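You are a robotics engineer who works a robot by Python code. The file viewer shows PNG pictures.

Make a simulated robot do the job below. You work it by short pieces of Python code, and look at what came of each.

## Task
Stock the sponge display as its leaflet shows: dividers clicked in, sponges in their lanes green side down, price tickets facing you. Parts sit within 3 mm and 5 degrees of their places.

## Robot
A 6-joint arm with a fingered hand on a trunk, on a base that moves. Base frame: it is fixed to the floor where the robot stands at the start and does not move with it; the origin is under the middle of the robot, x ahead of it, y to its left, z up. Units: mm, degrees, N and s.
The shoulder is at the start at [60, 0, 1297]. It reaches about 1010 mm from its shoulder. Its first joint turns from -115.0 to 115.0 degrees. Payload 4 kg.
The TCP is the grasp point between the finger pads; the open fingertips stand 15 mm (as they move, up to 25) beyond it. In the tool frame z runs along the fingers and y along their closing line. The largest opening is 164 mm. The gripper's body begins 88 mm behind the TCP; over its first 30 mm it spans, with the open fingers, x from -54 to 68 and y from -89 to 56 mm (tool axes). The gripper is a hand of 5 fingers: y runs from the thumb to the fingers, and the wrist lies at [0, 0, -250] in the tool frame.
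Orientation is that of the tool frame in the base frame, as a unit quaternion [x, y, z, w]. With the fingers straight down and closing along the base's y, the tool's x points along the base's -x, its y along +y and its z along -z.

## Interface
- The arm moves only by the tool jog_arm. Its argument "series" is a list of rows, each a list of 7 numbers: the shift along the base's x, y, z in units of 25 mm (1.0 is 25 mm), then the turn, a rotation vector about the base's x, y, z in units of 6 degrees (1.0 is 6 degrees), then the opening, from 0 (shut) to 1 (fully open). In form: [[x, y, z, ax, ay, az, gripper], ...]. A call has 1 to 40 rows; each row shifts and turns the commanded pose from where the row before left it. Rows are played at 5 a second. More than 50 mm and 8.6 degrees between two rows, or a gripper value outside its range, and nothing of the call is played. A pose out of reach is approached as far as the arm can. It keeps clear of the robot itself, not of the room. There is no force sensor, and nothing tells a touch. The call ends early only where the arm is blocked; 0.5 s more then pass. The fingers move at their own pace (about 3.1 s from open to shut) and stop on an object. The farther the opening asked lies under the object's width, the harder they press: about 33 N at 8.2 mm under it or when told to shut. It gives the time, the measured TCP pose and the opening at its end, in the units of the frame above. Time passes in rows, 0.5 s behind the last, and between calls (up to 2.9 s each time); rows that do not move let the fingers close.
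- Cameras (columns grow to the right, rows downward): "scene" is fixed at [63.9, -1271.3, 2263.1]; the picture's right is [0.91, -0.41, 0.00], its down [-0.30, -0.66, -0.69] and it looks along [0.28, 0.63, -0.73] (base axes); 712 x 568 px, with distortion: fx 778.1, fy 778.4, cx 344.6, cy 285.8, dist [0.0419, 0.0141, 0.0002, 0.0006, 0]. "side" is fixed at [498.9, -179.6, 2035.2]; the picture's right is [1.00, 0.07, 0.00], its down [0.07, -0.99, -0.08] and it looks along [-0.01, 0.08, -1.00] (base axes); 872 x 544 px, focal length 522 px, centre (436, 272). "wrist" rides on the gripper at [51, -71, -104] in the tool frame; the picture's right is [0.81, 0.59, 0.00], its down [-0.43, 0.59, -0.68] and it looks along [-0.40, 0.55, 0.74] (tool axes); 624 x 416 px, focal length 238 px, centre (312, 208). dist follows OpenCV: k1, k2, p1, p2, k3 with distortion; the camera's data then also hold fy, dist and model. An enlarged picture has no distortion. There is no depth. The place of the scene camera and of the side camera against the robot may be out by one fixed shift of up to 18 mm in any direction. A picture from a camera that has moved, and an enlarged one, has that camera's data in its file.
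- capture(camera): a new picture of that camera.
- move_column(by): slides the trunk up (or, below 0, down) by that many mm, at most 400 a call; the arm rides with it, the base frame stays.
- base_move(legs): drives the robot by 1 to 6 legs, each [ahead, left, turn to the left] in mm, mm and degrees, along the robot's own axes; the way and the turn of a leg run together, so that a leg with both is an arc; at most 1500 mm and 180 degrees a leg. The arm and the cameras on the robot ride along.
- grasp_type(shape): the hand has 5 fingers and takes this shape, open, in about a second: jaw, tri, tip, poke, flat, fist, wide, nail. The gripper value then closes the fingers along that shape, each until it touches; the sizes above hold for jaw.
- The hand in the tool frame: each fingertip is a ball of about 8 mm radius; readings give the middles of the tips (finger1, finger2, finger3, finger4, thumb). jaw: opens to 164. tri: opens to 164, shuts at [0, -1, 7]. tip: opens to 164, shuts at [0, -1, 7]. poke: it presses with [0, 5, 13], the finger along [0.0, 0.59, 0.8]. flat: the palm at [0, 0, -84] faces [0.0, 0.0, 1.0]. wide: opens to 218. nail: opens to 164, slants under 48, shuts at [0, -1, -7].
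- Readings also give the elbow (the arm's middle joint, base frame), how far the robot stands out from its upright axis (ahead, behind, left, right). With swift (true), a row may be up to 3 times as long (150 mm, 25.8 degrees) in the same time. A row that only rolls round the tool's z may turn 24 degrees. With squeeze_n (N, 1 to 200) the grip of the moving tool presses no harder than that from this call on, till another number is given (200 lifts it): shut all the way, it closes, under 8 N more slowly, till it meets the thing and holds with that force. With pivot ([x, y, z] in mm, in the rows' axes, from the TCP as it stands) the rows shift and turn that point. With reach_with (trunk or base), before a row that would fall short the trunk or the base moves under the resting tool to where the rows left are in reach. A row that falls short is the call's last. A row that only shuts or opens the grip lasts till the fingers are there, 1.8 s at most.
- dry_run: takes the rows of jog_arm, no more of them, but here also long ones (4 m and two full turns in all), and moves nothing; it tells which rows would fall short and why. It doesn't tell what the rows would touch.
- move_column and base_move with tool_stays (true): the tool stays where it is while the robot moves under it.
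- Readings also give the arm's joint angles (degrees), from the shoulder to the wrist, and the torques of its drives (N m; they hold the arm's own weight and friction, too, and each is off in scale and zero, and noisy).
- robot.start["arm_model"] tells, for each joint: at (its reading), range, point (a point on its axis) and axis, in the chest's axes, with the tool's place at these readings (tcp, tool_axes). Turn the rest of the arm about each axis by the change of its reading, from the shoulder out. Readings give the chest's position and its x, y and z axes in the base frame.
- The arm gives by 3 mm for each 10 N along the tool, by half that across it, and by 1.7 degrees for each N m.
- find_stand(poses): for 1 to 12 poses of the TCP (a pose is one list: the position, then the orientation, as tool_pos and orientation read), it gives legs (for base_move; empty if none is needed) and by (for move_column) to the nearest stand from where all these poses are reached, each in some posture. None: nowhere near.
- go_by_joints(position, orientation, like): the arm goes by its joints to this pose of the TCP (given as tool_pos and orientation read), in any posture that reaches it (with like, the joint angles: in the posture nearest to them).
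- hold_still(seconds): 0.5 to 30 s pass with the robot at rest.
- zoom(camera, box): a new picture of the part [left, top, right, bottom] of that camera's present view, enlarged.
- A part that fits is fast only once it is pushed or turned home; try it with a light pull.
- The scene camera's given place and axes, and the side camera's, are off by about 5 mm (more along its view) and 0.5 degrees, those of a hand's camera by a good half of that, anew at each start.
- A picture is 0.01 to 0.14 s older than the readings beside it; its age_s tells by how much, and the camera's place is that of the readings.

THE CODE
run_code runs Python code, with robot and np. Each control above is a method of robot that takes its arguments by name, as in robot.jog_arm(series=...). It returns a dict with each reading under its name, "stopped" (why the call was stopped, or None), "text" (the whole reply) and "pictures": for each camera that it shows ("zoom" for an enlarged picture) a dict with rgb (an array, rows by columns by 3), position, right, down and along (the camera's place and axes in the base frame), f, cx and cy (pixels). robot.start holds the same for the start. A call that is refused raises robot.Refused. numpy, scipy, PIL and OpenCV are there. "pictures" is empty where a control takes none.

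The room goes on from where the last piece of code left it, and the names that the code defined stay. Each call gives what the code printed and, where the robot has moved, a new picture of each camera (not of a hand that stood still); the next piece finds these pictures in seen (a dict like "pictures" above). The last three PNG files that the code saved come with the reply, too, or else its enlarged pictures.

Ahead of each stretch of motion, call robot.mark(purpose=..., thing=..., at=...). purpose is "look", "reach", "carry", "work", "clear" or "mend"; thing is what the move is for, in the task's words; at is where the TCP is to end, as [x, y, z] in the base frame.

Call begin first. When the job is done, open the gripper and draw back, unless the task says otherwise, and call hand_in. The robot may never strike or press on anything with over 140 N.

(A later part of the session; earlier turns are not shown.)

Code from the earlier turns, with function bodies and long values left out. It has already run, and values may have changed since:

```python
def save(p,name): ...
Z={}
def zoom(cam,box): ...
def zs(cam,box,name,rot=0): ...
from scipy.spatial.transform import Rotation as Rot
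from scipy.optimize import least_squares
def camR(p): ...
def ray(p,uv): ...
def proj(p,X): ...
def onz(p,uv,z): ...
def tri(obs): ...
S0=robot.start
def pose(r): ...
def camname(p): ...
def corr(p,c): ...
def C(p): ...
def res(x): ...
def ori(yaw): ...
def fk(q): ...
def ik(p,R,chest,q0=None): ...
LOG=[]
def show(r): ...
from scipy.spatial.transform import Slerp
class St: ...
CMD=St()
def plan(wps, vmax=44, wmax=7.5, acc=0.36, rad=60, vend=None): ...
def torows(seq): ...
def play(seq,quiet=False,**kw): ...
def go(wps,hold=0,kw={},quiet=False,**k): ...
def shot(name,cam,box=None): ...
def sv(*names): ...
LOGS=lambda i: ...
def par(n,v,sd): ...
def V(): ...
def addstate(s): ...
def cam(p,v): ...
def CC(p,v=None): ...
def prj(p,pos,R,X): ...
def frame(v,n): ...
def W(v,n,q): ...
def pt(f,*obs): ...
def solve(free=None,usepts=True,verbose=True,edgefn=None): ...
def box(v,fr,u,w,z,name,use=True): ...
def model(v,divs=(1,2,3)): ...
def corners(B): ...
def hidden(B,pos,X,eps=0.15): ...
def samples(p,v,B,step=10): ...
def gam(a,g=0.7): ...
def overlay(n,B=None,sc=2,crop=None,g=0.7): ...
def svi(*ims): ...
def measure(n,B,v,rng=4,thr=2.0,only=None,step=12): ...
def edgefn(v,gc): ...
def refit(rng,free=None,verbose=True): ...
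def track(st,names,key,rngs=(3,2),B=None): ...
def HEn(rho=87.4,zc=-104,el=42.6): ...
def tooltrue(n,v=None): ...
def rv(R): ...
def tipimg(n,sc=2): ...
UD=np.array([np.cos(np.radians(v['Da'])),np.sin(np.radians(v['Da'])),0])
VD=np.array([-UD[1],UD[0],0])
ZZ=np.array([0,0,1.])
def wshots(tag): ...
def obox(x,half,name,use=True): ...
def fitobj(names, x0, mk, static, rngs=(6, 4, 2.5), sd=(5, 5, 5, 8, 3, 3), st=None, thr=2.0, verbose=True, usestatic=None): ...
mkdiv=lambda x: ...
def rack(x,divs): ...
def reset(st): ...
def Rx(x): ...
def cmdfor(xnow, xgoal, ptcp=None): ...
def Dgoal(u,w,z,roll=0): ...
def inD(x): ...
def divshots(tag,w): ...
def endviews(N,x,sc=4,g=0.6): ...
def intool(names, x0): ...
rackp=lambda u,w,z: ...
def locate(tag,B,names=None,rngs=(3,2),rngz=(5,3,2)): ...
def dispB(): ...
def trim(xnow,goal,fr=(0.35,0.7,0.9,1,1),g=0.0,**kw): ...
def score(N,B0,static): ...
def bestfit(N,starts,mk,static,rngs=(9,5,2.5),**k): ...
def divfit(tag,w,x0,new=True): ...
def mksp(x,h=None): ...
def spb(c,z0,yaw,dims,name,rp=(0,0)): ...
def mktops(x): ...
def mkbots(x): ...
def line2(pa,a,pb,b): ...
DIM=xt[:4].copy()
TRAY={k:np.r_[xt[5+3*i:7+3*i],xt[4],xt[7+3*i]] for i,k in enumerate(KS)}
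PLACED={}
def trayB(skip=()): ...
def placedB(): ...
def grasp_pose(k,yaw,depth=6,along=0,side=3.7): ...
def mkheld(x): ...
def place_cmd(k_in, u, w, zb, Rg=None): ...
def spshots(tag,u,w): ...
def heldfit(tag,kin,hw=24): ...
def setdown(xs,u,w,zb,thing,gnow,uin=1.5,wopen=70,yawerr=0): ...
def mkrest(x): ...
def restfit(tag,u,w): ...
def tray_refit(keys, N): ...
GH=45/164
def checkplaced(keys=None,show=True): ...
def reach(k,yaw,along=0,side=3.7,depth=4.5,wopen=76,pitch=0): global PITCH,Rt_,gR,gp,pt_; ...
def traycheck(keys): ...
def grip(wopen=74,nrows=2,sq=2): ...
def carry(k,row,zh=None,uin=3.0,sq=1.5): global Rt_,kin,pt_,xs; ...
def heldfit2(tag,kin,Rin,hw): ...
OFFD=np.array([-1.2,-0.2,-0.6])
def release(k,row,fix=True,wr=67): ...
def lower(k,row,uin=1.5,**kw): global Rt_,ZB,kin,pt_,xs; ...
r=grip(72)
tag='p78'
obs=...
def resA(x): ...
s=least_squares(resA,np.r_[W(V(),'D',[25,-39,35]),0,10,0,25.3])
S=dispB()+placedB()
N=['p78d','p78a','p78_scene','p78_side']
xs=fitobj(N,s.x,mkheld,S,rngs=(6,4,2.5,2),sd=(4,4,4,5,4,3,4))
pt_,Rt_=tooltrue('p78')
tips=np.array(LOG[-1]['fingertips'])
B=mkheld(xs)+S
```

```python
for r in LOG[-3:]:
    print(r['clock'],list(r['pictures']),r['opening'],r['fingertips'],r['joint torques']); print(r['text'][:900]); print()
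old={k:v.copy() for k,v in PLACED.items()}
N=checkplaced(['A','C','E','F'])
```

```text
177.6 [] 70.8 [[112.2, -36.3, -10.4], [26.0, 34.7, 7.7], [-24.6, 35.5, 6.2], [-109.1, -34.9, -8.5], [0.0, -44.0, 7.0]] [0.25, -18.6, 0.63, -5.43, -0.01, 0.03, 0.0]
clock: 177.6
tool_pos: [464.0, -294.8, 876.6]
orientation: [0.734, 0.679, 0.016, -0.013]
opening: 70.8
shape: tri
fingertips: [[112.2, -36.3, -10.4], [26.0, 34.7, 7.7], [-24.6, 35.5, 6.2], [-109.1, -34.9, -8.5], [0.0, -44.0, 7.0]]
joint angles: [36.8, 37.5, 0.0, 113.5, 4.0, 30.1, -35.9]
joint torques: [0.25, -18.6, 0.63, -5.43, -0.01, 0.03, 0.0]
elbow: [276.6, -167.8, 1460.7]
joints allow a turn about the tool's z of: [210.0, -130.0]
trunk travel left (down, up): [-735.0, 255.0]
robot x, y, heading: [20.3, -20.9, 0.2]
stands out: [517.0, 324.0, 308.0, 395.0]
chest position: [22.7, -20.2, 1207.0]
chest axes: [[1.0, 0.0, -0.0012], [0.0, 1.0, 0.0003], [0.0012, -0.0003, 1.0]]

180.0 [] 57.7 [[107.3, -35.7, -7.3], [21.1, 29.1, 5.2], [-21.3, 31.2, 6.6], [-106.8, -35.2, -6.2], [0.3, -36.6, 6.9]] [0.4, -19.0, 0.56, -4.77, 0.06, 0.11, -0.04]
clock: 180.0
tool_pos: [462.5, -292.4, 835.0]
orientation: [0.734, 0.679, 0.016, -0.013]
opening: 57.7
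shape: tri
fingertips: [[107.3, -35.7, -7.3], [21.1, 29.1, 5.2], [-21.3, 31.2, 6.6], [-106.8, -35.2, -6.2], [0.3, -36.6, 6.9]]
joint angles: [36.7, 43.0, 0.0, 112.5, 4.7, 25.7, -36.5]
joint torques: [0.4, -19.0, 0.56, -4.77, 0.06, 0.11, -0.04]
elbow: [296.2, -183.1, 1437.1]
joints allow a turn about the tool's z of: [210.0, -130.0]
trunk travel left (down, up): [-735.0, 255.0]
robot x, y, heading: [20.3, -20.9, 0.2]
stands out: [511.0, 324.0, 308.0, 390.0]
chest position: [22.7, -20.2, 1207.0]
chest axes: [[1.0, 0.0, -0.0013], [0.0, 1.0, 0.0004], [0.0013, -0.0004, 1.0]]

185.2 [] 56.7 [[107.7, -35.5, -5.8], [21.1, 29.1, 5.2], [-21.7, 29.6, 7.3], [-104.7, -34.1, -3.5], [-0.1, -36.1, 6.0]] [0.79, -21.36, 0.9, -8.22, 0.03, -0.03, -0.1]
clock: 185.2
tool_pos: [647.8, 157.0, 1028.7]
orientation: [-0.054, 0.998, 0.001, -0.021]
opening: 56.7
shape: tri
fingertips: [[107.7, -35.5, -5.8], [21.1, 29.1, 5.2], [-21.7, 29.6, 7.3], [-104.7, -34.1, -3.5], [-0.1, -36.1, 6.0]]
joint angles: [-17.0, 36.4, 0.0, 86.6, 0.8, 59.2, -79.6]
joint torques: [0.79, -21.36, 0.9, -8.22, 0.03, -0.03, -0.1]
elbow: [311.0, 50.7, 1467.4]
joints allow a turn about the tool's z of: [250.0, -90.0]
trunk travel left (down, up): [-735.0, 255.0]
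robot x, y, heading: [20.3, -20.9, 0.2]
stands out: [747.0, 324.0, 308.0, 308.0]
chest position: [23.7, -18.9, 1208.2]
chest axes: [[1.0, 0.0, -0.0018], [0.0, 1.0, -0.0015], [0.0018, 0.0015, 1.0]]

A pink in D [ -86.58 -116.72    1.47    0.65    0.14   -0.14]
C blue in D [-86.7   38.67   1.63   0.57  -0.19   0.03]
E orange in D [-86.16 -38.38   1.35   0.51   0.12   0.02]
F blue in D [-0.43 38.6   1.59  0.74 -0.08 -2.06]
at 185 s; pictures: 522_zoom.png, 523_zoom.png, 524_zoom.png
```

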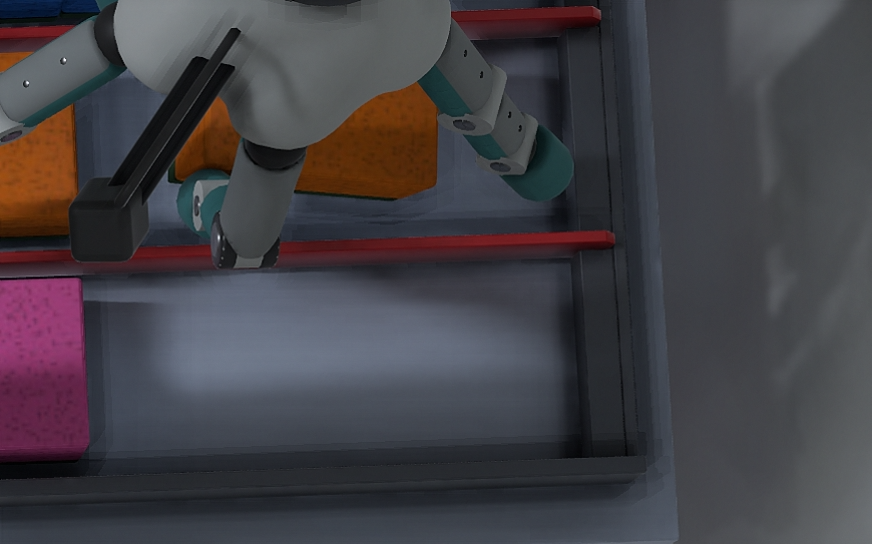

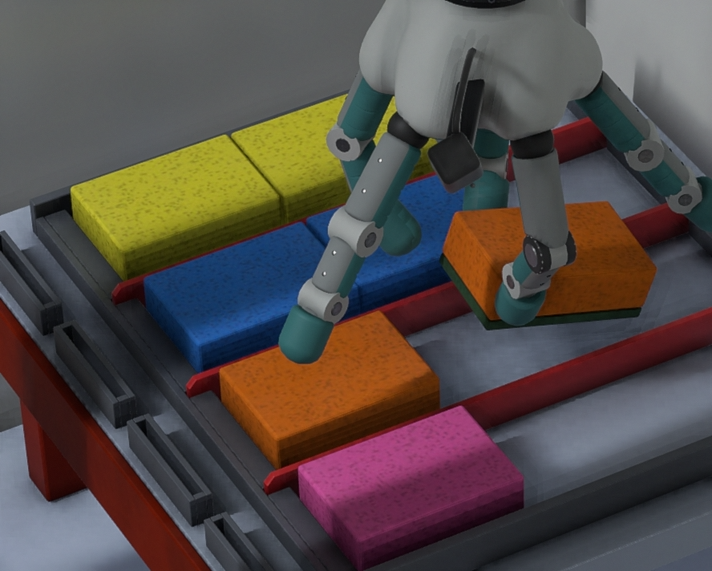

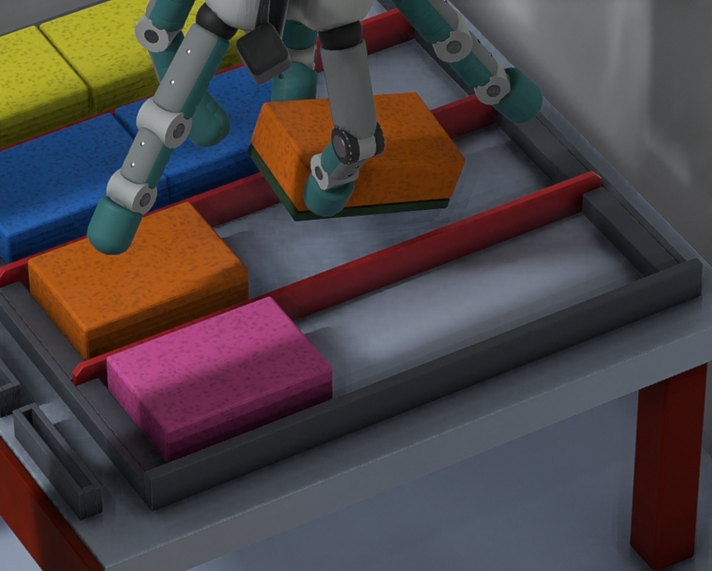

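```python
tips=np.array([[21.1,29.1,6.3],[-21.3,29.6,6.6],[0,-36.2,6.4]])
Tw=pt_+Rt_.apply(tips); ax=Tw[1]-Tw[2]; ax/=np.linalg.norm(ax); gm=(Tw[1]+Tw[2])/2
def pivoted(a):
    dR=Rot.from_rotvec(-ax*np.radians(a)); e=(dR*Rx(xs)).as_euler('ZYX',degrees=True); return np.r_[gm+dR.apply(xs[:3]-gm),e[2],e[1],e[0]]
for a in (0,5,10,16): print(a,inD(pivoted(a)))
x1=pivoted(10); goal=Dgoal(24,-39,5.6); goal[3]=x1[3]; goal[4]=x1[4]
pc,Rc=cmdfor(x1,goal,pt_)
dR=Rc*CMD.R.inv(); ptg=pt_+(pc-CMD.p); Rtg=dR*Rt_
o,RD=frame(V(),'D'); print('tips at goal',(ptg+Rtg.apply(np.array(LOG[-1]['fingertips']))-o)@RD)
print('corners',(goal[:3]+Rx(goal).apply([[42.4,25,0],[42.4,-25,0],[-42.4,25,0],[-42.4,-25,0]])-o)@RD, pc-CMD.p, rv(Rc))
```

```text
0 [ 25.74 -38.06  34.     2.07  16.09  -3.67]
5 [ 27.9  -38.74  35.85   0.79  11.24  -3.9 ]
10 [ 29.91 -39.36  37.9   -0.45   6.39  -4.01]
16 [ 32.08 -40.03  40.58  -1.91   0.58  -4.01]
tips at goal [[-116.53  -78.88   46.04]
 [ -34.96   -8.68   31.42]
 [   7.58   -5.34   27.48]
 [  95.01  -63.37   34.62]
 [  -9.53  -72.33   29.62]]
corners [[ 66.11 -14.     0.68]
 [ 66.16 -64.     1.07]
 [-18.16 -14.    10.13]
 [-18.11 -64.    10.52]] [ -5.91  -2.81 -32.3 ] [-0.23  2.49 10.38]
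at 185 s; pictures: none, as the robot has not moved
```

```python
pc=pc+ZZ*1.2; p0=CMD.p.copy(); sl=Slerp([0,1],Rot.concatenate([CMD.R,Rc])); pa=pc+UD*5+ZZ*11
robot.mark(purpose='mend',thing='orange sponge',at=[float(x) for x in pc])
seq=[(p0+(pa-p0)*[.5,.5,.25],sl(.5),GH),(p0+(pa-p0)*[1,1,.65],Rc,GH),(pa,Rc,GH),(pc+(pa-pc)*.55,Rc,GH),(pc+(pa-pc)*.15,Rc,GH),(pc,Rc,GH)]
r=play(seq,quiet=True)
tag=f'p{len(LOG)}'; spshots(tag,10,-39); shot(tag+'d','wrist',[170,90,390,280]); S=dispB()+placedB()
x0=np.r_[goal[:3]+ZZ*1.2,goal[3:6],25.2]
pt_,Rt_=locate(tag,S+[dict(b,use=False) for b in mkheld(x0)],rngs=(4,2.5),rngz=(5,3))
N=[tag+'d',tag+'a',tag+'_scene',tag+'_side']
xs=bestfit(N,[x0+d for d in ([0]*7,[0,0,0,3,0,0,0],[0,0,0,-3,0,0,0],[0,0,0,0,0,3,0],[0,0,0,0,0,-3,0],[3,0,0,0,0,0,0],[-3,0,0,0,0,0,0])],mkheld,S,rngs=(12,7,4),sd=(4,4,4,5,4,3,4))
print('in D',inD(xs),xs[6]); print('tips',(pt_+Rt_.apply(np.array(LOG[-1]['fingertips']))-o)@RD)
B=mkheld(xs)+S; svi(np.hstack([overlay(tag+'d',B,sc=1),overlay(tag+'_scene',B,sc=1)[80:496,44:668]]))
```

```text
meas-cmd [-1.23 -0.86  1.16] [0.1  0.15 0.06] rows 6 open 56.7
cam corr [-0.42 -0.81 -0.02  0.04  0.05 -0.02] n 661 med 0.67 true-cmd [-2.55 -0.28  0.04] [ 0.1   0.14 -0.  ]
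scores [200, 193, 145, 93, 87, 84, 81]
fit [675.41 155.96 968.18   2.36   6.16   8.57  25.35] sd [0.08 0.11 0.16 0.17 0.12 0.09 0.06] cam [] {'p79d': 76, 'p79a': 65, 'p79_scene': 63, 'p79_side': 74} med 0.25
in D [ 22.55 -39.43   7.44   2.36   6.16   2.21] 25.353416260844686
tips [[-118.38  -79.6    48.02]
 [ -37.1    -9.12   33.17]
 [   5.42   -5.63   29.11]
 [  93.07  -63.36   35.96]
 [ -11.46  -72.68   31.28]]
at 187 s; pictures: scene, wrist, side, v0.png
```

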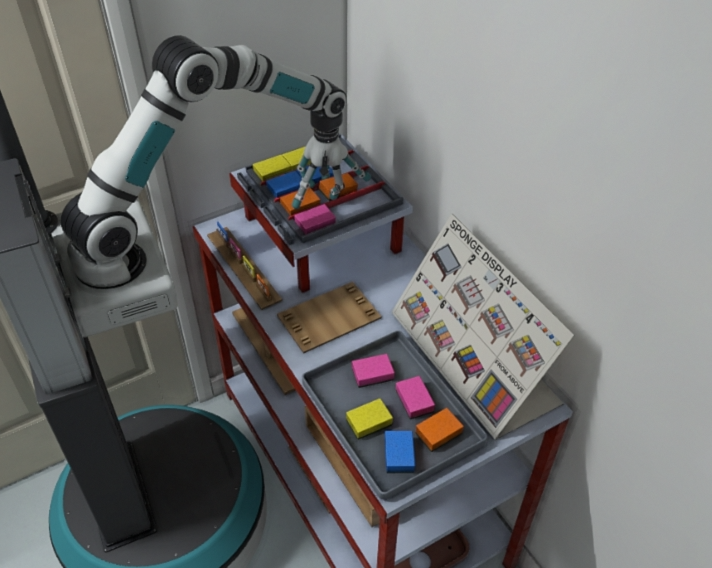

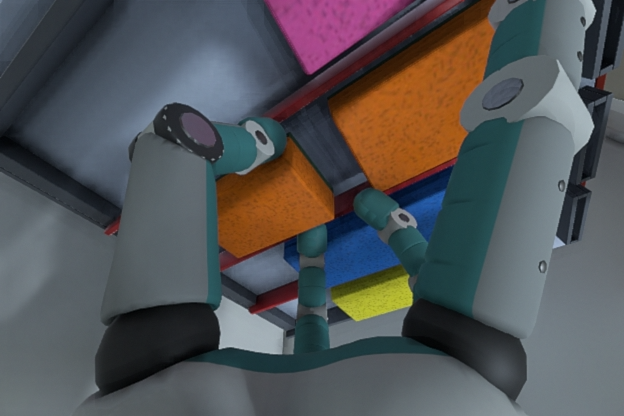

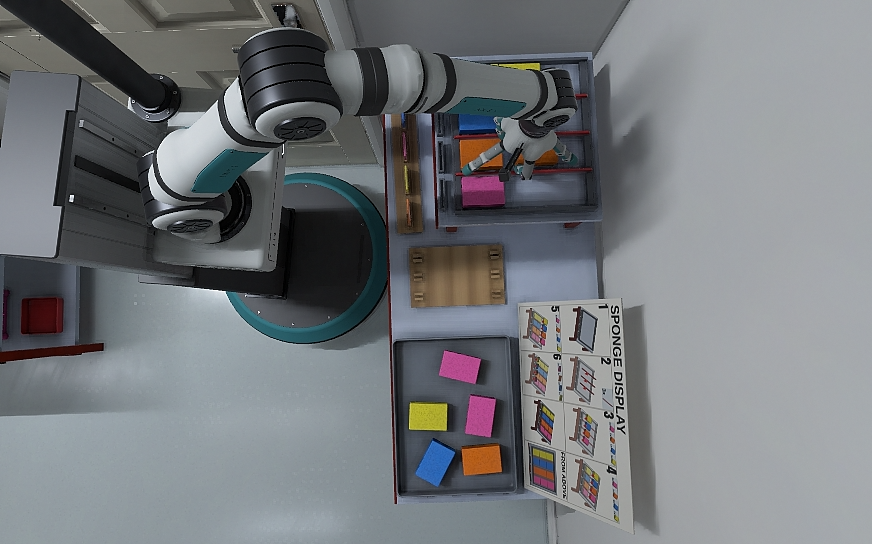

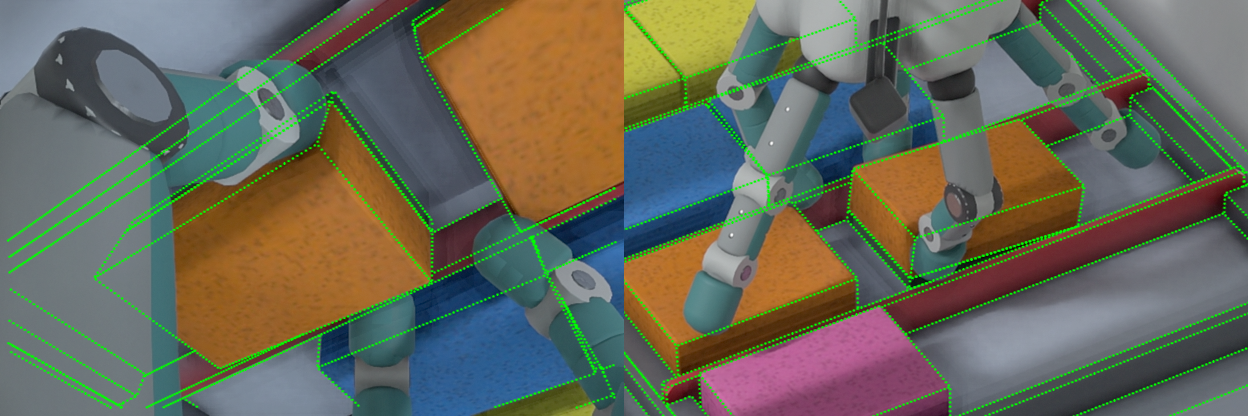

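```python
r=play([(CMD.p,CMD.R,70/164)]*2,quiet=True)
tag=f'p{len(LOG)}'; spshots(tag,10,-39); shot(tag+'d','wrist',[170,90,390,280]); S=dispB()+placedB()
x0=np.r_[Dgoal(22,-39,1.4),28.9]
pt_,Rt_=locate(tag,S+[dict(b,use=False) for b in mkheld(x0)],rngs=(4,2.5),rngz=(5,3))
N=[tag+'d',tag+'a',tag+'_scene',tag+'_side']
xs=bestfit(N,[x0+d for d in ([0]*7,[0,0,0,0,0,3,0],[0,0,0,0,0,-3,0],[3,0,0,0,0,0,0],[-3,0,0,0,0,0,0],[0,3,0,0,0,0,0],[0,-3,0,0,0,0,0])],mkheld,S,rngs=(12,7,4),sd=(4,4,2,2,2,3,1))
print('in D',inD(xs),xs[6]); print('tips',(pt_+Rt_.apply(np.array(LOG[-1]['fingertips']))-o)@RD)
B=mkheld(xs)+S; svi(np.hstack([overlay(tag+'d',B,sc=1),overlay(tag+'_scene',B,sc=1)[80:496,44:668]]))
```

```text
meas-cmd [-1.23  0.54  1.16] [ 0.22  0.05 -0.17] rows 2 open 71.3
cam corr [-0.46 -0.18 -1.02 -0.01 -0.01 -0.01] n 631 med 0.53 true-cmd [-1.82 -0.19  0.73] [ 0.07  0.1  -0.14]
scores [233, 233, 189, 159, 153, 130, 73]
fit [676.43 155.01 962.4   -0.39  -0.18   8.28  28.92] sd [0.07 0.1  0.14 0.18 0.12 0.07 0.05] cam [] {'p80d': 109, 'p80a': 94, 'p80_scene': 53, 'p80_side': 67} med 0.25
in D [ 23.46 -40.49   1.66  -0.39  -0.18   1.91] 28.92170719276624
tips [[-122.91  -80.69   54.4 ]
 [ -41.81   -1.01   32.56]
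 [   8.95    0.23   29.76]
 [  97.55  -64.15   40.08]
 [ -10.44  -78.86   30.58]]
at 189 s; pictures: scene, wrist, side, v0.png
```

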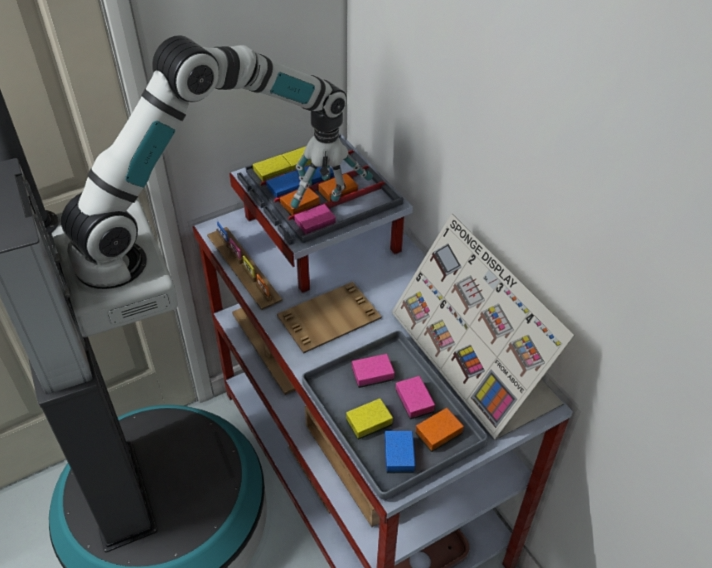

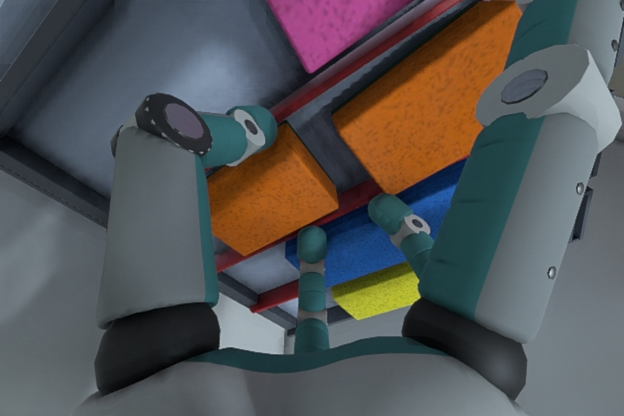

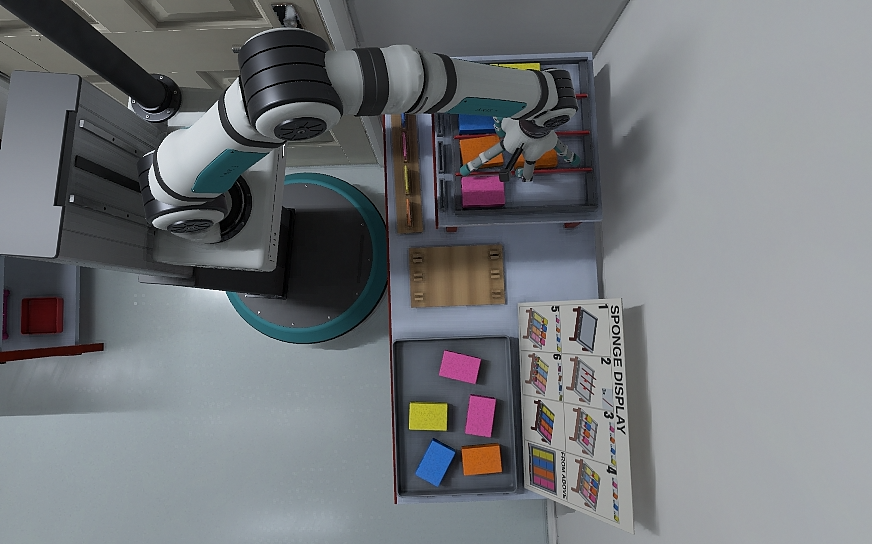

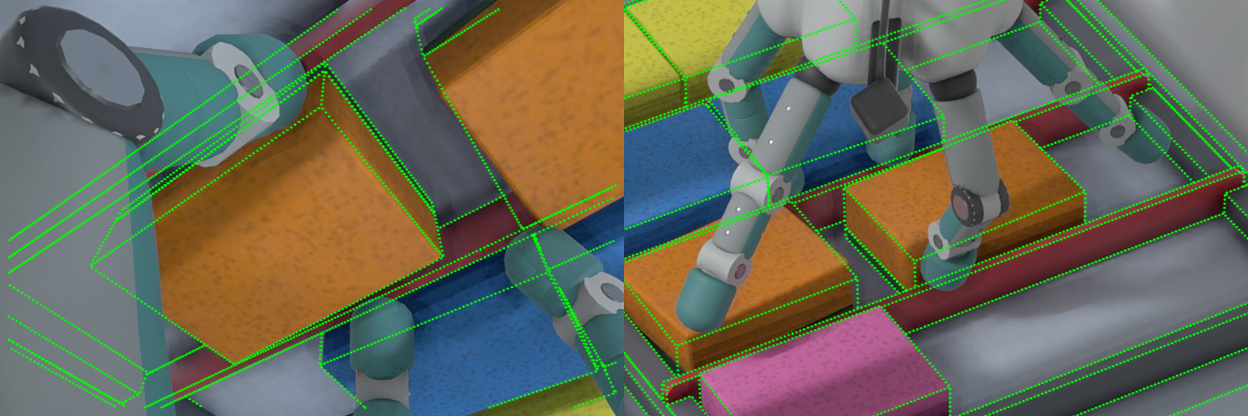

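```python
shot(tag+'e','wrist',[310,0,520,230]); 
S=dispB()+[b for b in placedB() if b['name'] not in ('PE','PEg')]+mkheld(xs)
def mkE(x): return spb(x[:2],x[2],x[5],[DIM[0],x[6],DIM[2],DIM[3]],'PE',x[3:5])
for cn,hw,hh in (('scene',40,32),('side',48,30)):
    c=proj(CC(dict(S0['pictures'][cn],cam=cn,st=-1)),W(V(),'D',[-75,-39,20]))[0]
    shot(f'{tag}E_{cn}',cn,[float(c[0]-hw),float(c[1]-hh),float(c[0]+hw),float(c[1]+hh)])
N=[tag+'e',tag+'c',tag+'E_scene',tag+'E_side']; x0=np.r_[PLACED['E'],28.9]
xE=bestfit(N,[x0+d for d in ([0]*7,[0,0,2,0,-3,0,0],[0,0,2,4,0,0,0],[0,0,2,4,-3,0,0],[0,0,0,0,0,3,0],[0,0,0,0,0,-3,0],[-3,0,0,0,0,0,0],[0,3,0,0,0,0,0])],mkE,S,rngs=(16,9,5),sd=(4,4,4,5,5,4,1))
print(inD(xE),xE[6]); B=mkE(xE)+S
svi(overlay(tag+'e',B,sc=1),overlay(tag+'E_scene',B,sc=1),overlay(tag+'E_side',B,sc=1))
```

```text
scores [357, 178, 157, 143, 120, 108, 101, 85]
fit [565.13 146.93 963.53  -1.06   0.53  12.32  28.67] sd [0.08 0.05 0.09 0.05 0.18 0.07 0.02] cam [] {'p80e': 136, 'p80c': 160, 'p80E_scene': 78, 'p80E_side': 118} med 0.16
[-88.05 -36.18   2.79  -1.06   0.53   5.96] 28.670946882652633
at 189 s; pictures: v0.png, v1.png, v2.png
```

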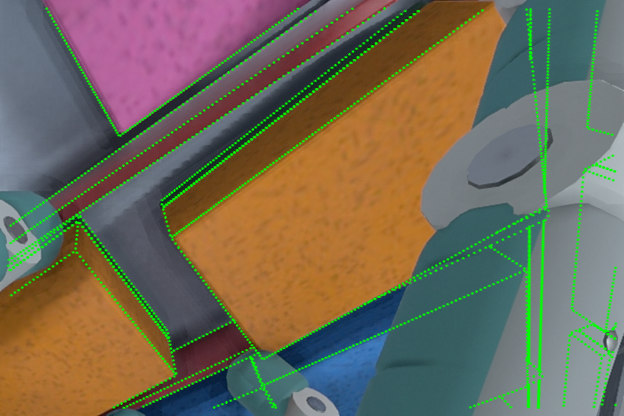

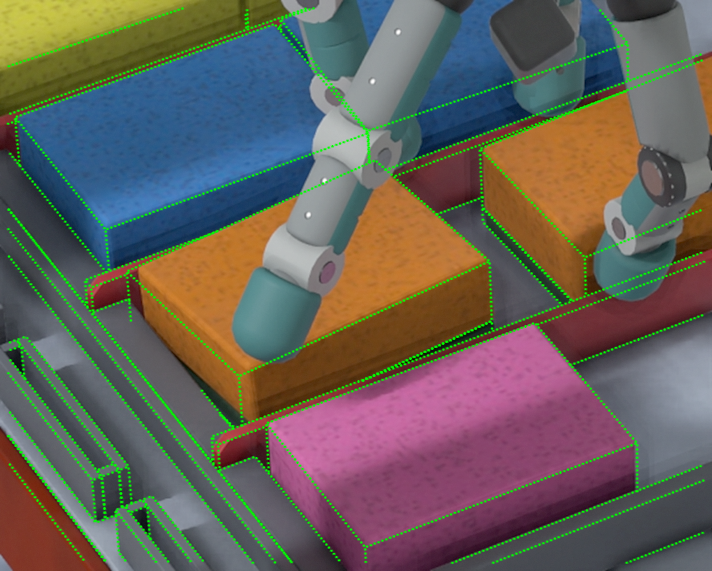

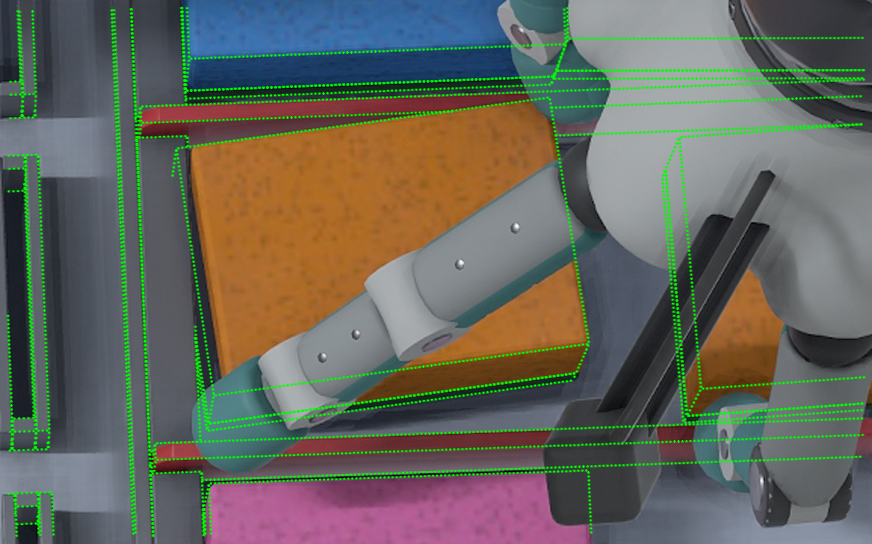

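```python
p0=CMD.p.copy(); R1=ori(V()['Da']+2.5)*Rot.from_euler('y',1,degrees=True); sl=Slerp([0,1],Rot.concatenate([CMD.R,R1]))
print('tcp in D',(pt_-o)@RD)
def dd(a,b,c): return p0+UD*a+VD*b+ZZ*c
robot.mark(purpose='mend',thing='orange sponge',at=[float(x) for x in dd(36,-2.7,10)])
seq=[(dd(1.2,-3,0),sl(0),70/164),(dd(3,-6,0),sl(0),70/164),(dd(6,-6.5,0.5),sl(0),70/164),(dd(13,-5,5),sl(.2),74/164),(dd(24,-3.5,10),sl(.6),74/164),(dd(33,-2.8,11),sl(.9),74/164),(dd(36,-2.7,10),sl(1),74/164)]
r=play(seq,quiet=True)
tag=f'p{len(LOG)}'; spshots(tag,10,-39); shot(tag+'d','wrist',[170,90,390,280]); shot(tag+'e','wrist',[310,0,520,230])
for cn,hw,hh in (('scene',40,32),('side',48,30)):
    c=proj(CC(dict(S0['pictures'][cn],cam=cn,st=-1)),W(V(),'D',[-75,-39,20]))[0]
    shot(f'{tag}E_{cn}',cn,[float(c[0]-hw),float(c[1]-hh),float(c[0]+hw),float(c[1]+hh)])
SE=dispB()+[b for b in placedB() if b['name'] not in ('PE','PEg')]
x0=xs.copy(); xe0=np.r_[Dgoal(-86,-38.5,1.4),28.9]; xe0[5]+=2
pt_,Rt_=locate(tag,SE+[dict(b,use=False) for b in mkheld(x0)+mkE(xe0)],rngs=(4,2.5),rngz=(5,3))
DS=([0]*7,[0,0,0,0,0,3,0],[0,0,0,0,0,-3,0],[3,0,0,0,0,0,0],[-3,0,0,0,0,0,0],[0,3,0,0,0,0,0],[0,-3,0,0,0,0,0])
xE=bestfit([tag+'e',tag+'c',tag+'E_scene',tag+'E_side'],[xe0+d for d in DS],mkE,SE+mkheld(x0),rngs=(16,9,5),sd=(4,4,2,2,2,4,1)); PLACED['E']=xE[:6]
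S=dispB()+placedB()
xs=bestfit([tag+'d',tag+'a',tag+'_scene',tag+'_side'],[x0+d for d in DS],mkheld,S,rngs=(12,7,4),sd=(4,4,2,2,2,3,1))
print('E',inD(xE),'A2',inD(xs),xs[6]); print('tips',(pt_+Rt_.apply(np.array(LOG[-1]['fingertips']))-o)@RD)
B=mkheld(xs)+S; svi(np.vstack([np.hstack([overlay(tag+'d',B,sc=1),overlay(tag+'e',B,sc=1)]),np.hstack([overlay(tag+'_scene',B,sc=1)[80:496,44:668],overlay(tag+'E_side',B,sc=1)[64:480,124:748]])]))
```

```text
tcp in D [-13.06 -36.65  38.03]
  meas-cmd [-1.21 -0.57  0.36] [-0.04  0.03 -0.03] rows 7 open 74.1
cam corr [-1.6  -0.02 -1.07 -0.09 -0.05  0.06] n 690 med 0.51 true-cmd [-2.23  0.24 -0.47] [-0.11  0.14 -0.11]
scores [344, 344, 259, 218, 212, 197, 194]
fit [567.22 142.45 962.29   0.44  -0.06   6.86  28.87] sd [0.03 0.04 0.07 0.06 0.08 0.04 0.03] cam [] {'p81e': 103, 'p81c': 127, 'p81E_scene': 70, 'p81E_side': 171} med 0.17
scores [246, 236, 232, 189, 142, 122, 98]
fit [678.58 153.38 962.24  -0.84   0.05   8.83  26.08] sd [0.03 0.09 0.11 0.31 0.09 0.06 0.04] cam [] {'p81d': 106, 'p81a': 110, 'p81_scene': 54, 'p81_side': 58} med 0.22
E [-86.48 -40.86   1.55   0.44  -0.06   0.5 ] A2 [ 25.42 -42.34   1.5   -0.84   0.05   2.46] 26.08241361661969
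tips [[-88.76 -80.05  60.45]
 [ -6.08  -3.36  39.91]
 [ 46.76  -0.55  39.85]
 [136.81 -71.13  55.33]
 [ 24.41 -83.96  39.9 ]]
at 190 s; pictures: scene, wrist, side, v0.png
```

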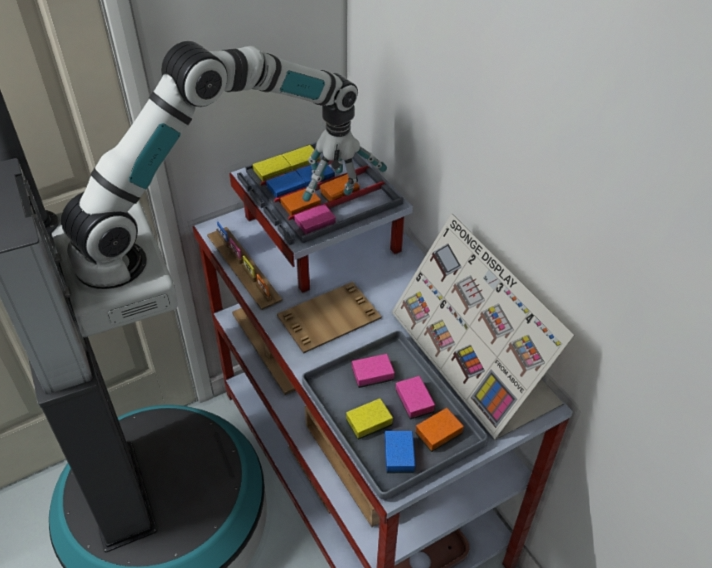

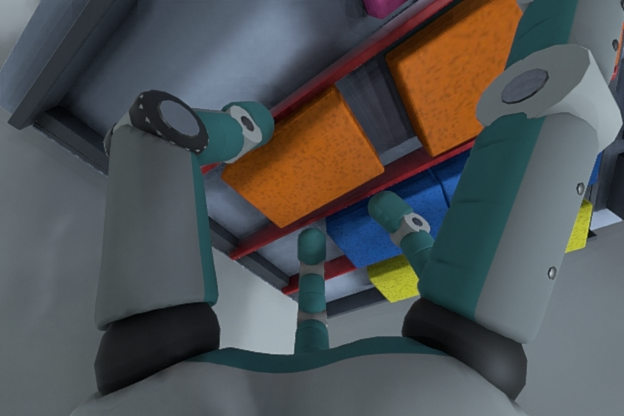

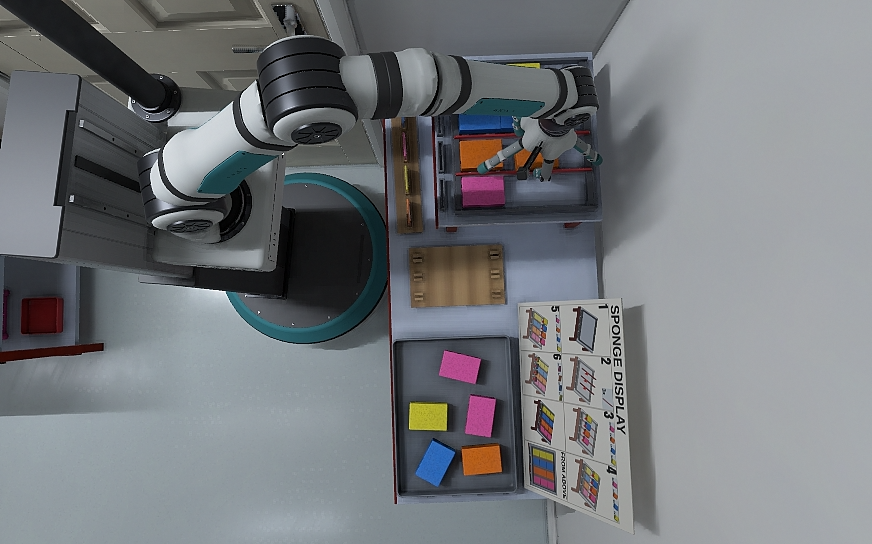

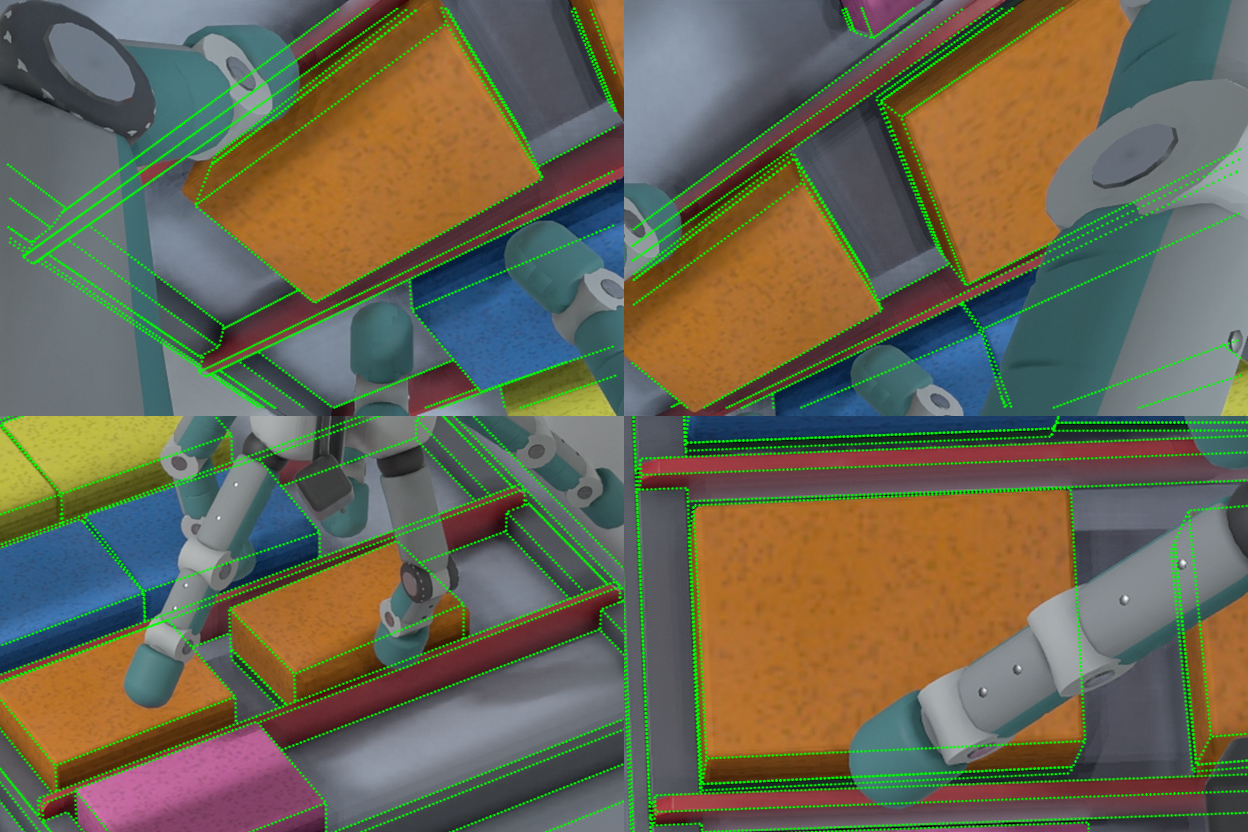

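```python
x0=xs.copy(); x0[6]=28.9; x0[:3]-=VD*2.8; x0[3]=0.4
N=[tag+'d',tag+'e',tag+'a',tag+'_scene',tag+'_side']
xs=fitobj(N,x0,mkheld,S,rngs=(6,4,2.5,2),sd=(4,4,1,1,1,3,.05)); print(inD(xs),xs[6],score(N,mkheld(xs),S))
B=mkheld(xs)+S; svi(np.vstack([np.hstack([overlay(tag+'d',B,sc=1),overlay(tag+'e',B,sc=1)]),np.hstack([overlay(tag+'_scene',B,sc=1)[80:496,44:668],overlay(tag+'_side',B,sc=1)[64:480,124:748]])]))
print('tcp',(pt_-o)@RD,rv(Rt_))
```

```text
fit [679.02 150.78 962.1    0.49  -0.     8.91  28.96] sd [0.03 0.1  0.08 0.22 0.09 0.06 0.07] cam [] {'p81d': 91, 'p81e': 67, 'p81a': 92, 'p81_scene': 52, 'p81_side': 47} med 0.14
[ 25.56 -44.98   1.36   0.49  -0.     2.54] 28.962895816616843 295.05363669740376
tcp [ 22.57 -38.89  46.83] [-0.18  1.14  8.76]
at 190 s; pictures: v0.png
```

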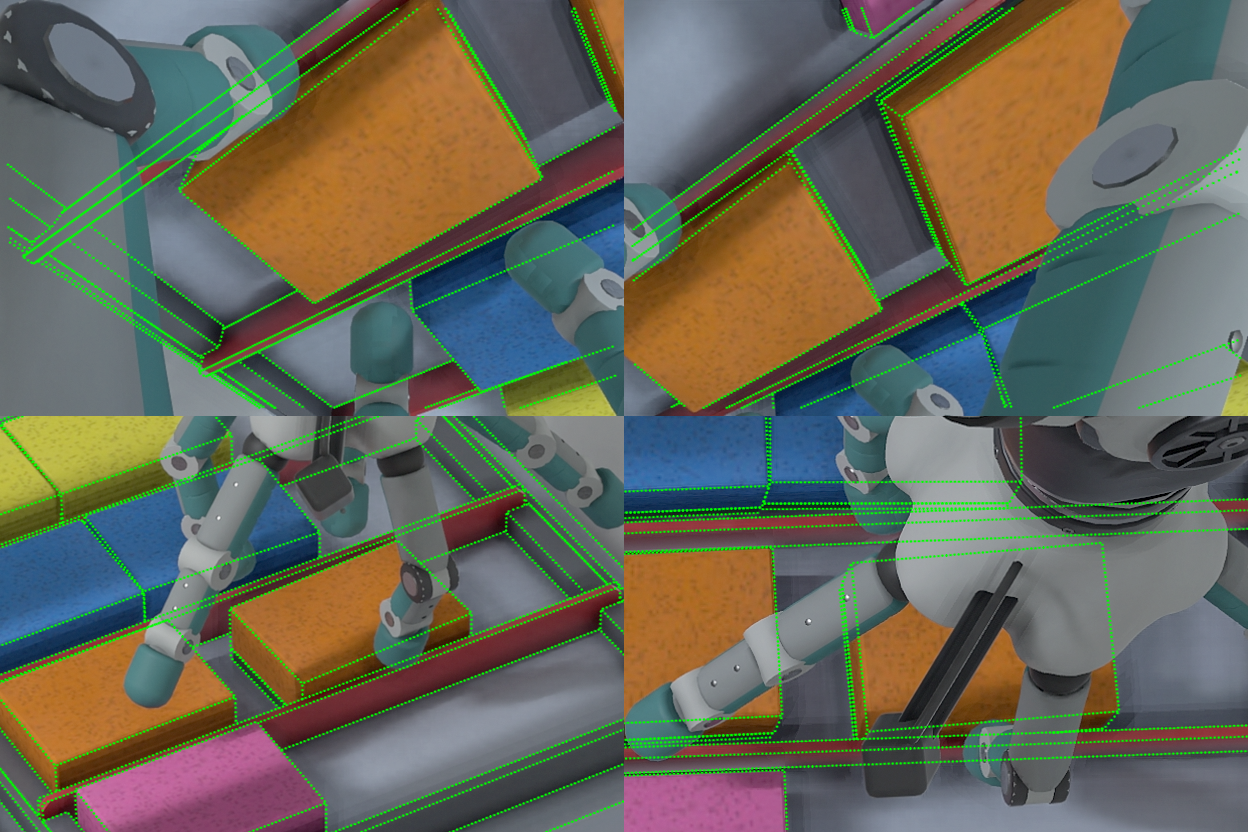

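```python
pg=CMD.p+UD*2.6+VD*(-1.9)+ZZ*(-11.3)-np.array([0.4,0,0]); p0=CMD.p.copy(); R1=CMD.R
ptg=pt_+(pg-p0); kin=Rt_.inv().apply(xs[:3]-ptg); kin[1]=-4.6; print('kin',kin)
R2=Rot.from_euler('z',-2.4,degrees=True)*R1
pf=Dgoal(0.0,-39,2.0)[:3]-R2.apply(kin)-(pt_-p0)*0.6-OFFD*0.4; print(((pf-pg)@RD))
robot.mark(purpose='mend',thing='orange sponge',at=[float(x) for x in pf])
r=play([(p0+(pg-p0)*[.8,.8,.5],R1,74/164),(p0+(pg-p0)*[1,1,.9],R1,74/164),(pg,R1,74/164),(pg,R1,GH),(pg,R1,GH),(pg,R1,GH)],quiet=True,squeeze_n=1.5); print(r['fingertips'])
sl=Slerp([0,1],Rot.concatenate([R1,R2]))
if r['opening']<61 and r['opening']>52:
    dl=(pf-pg)@RD
    r=play([(pg+UD*dl[0]*a+VD*dl[1]*b+ZZ*dl[2]*b,sl(b),GH) for a,b in ((.12,.3),(.35,.7),(.62,1),(.84,1),(.96,1),(1,1))],quiet=True)
tag=f'p{len(LOG)}'; spshots(tag,0,-39); xs,pt_,Rt_=heldfit(tag,kin,25.5)
```

```text
kin [-1.29 -4.6  34.15]
[-25.87   6.56   0.69]
  meas-cmd [-1.6  -0.37 -1.04] [-0.15  0.02 -0.03] rows 6 open 59.3
[[107.2, -34.6, -4.9], [23.8, 31.0, 7.5], [-22.5, 30.8, 6.6], [-108.4, -34.8, -6.9], [-0.9, -38.2, 7.0]]
  meas-cmd [-1.46 -0.82  0.36] [ 0.29 -0.07 -0.16] rows 6 open 60.1
cam corr [ 0.84 -0.06 -1.25  0.04 -0.05  0.03] n 733 med 0.48 true-cmd [-1.87 -0.12  0.46] [ 0.23  0.06 -0.04]
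scores [149, 148, 90, 88, 87]
fit [651.78 153.29 965.2    0.82  -1.39   5.68  26.74] sd [0.1  0.12 0.17 0.15 0.22 0.09 0.08] cam [] {'p83a': 87, 'p83c': 58, 'p83_scene': 28, 'p83_side': 38} med 0.22
in D [ -1.16 -39.42   4.29   0.96  -0.95  -0.63] hw 26.7 in tool [-0.28 -5.   32.85] tips [[106.9, -34.8, -6.9], [21.0, 31.3, 6.3], [-22.2, 29.6, 5.5], [-107.2, -34.8, -6.1], [-0.1, -37.8, 6.0]]
at 194 s; pictures: scene, wrist, side, v0.png
```

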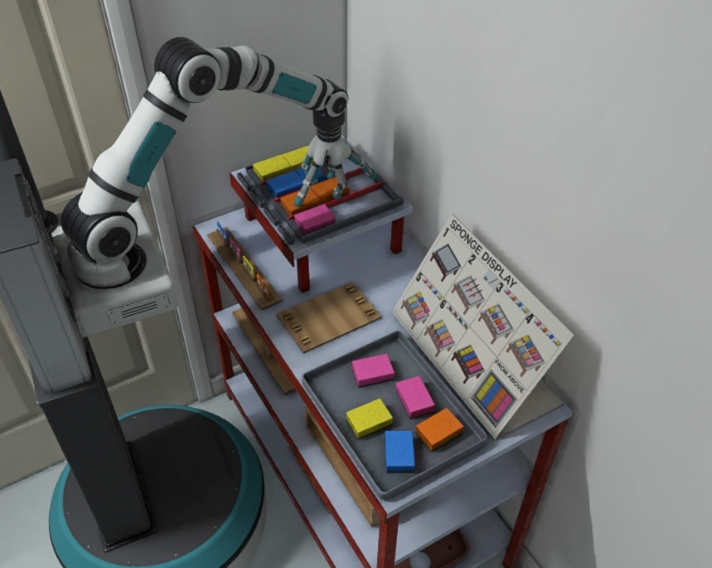

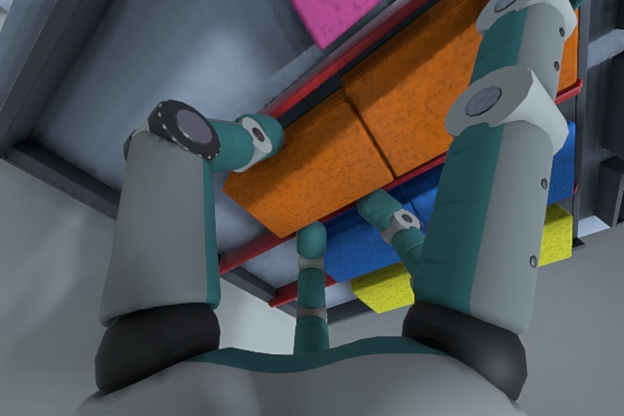

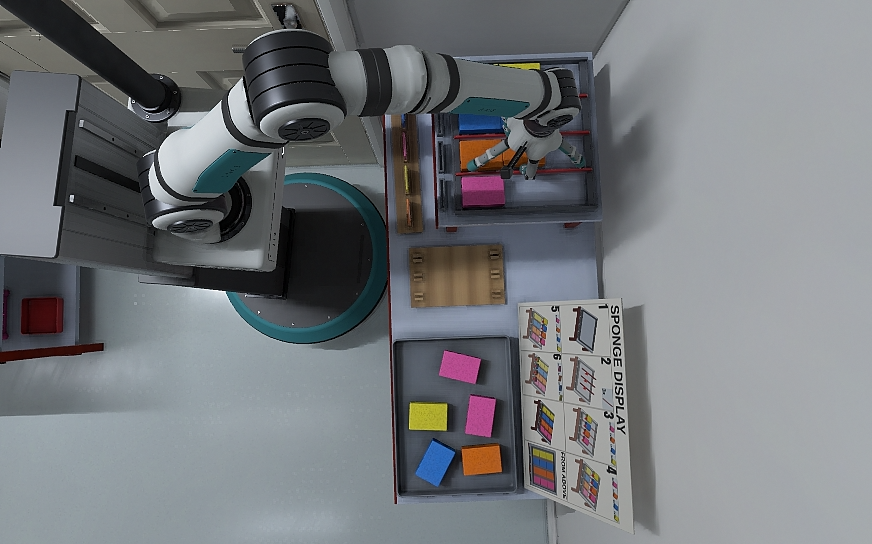

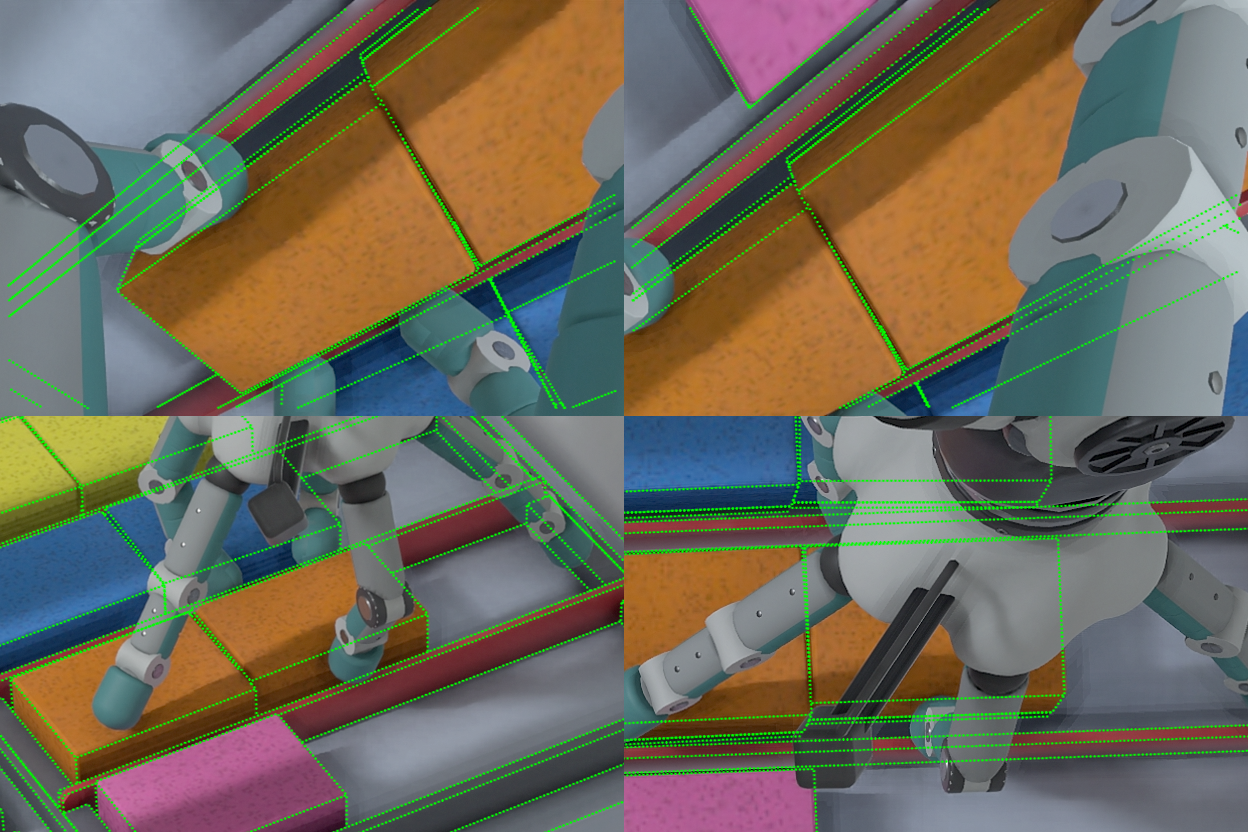

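```python
traycheck(['B2'])
ZB=4.3
release('A2',1,fix=False)
tag=reach('B2',TRAY['B2'][3],pitch=2.5)
N=checkplaced()
```

```text
B2 [ 561.67 -303.45  806.62   -9.07] moved [-0. -0. -0.  0.]
  meas-cmd [-2.76  1.98 -0.24] [ 0.29 -0.07 -0.16] rows 4 open 67.0
  meas-cmd [-2.66 -0.11 -0.72] [ 0.24 -0.22  0.01] rows 15 open 75.8
cam corr [ 0.59 -0.74 -2.02 -0.13  0.01 -0.06] n 249 med 0.25 true-cmd [-1.61 -0.26 -1.1 ] [ 0.21 -0.21 -0.03]
[[111.8, -37.0, -9.9], [26.9, 36.6, 7.4], [-26.7, 37.2, 7.8], [-112.2, -37.3, -11.2], [0.0, -46.4, 7.0]] [29.9, 46.6, 0.0, 95.2, -0.7, 40.3, -110.3]
sponge vs model [-0.   -0.03  0.13  0.05]
A pink in D [ -86.66 -116.87    2.08    0.51    0.16   -0.2 ]
B yellow in D [-86.33 116.83   4.48   0.46   1.16   0.22]
C blue in D [-86.46  39.67  -1.31   0.42  -0.13   0.07]
E orange in D [-86.39 -42.47   7.91   0.72  -0.6    0.21]
D yellow in D [ -0.8  116.88   1.53   0.43   0.21  -0.17]
F blue in D [-0.64 38.56  1.67  0.47  0.2  -1.76]
A2 orange in D [ -0.8  -39.84   1.36   0.44   0.05  -0.53]
at 200 s; pictures: scene, wrist, side, v0.png
```

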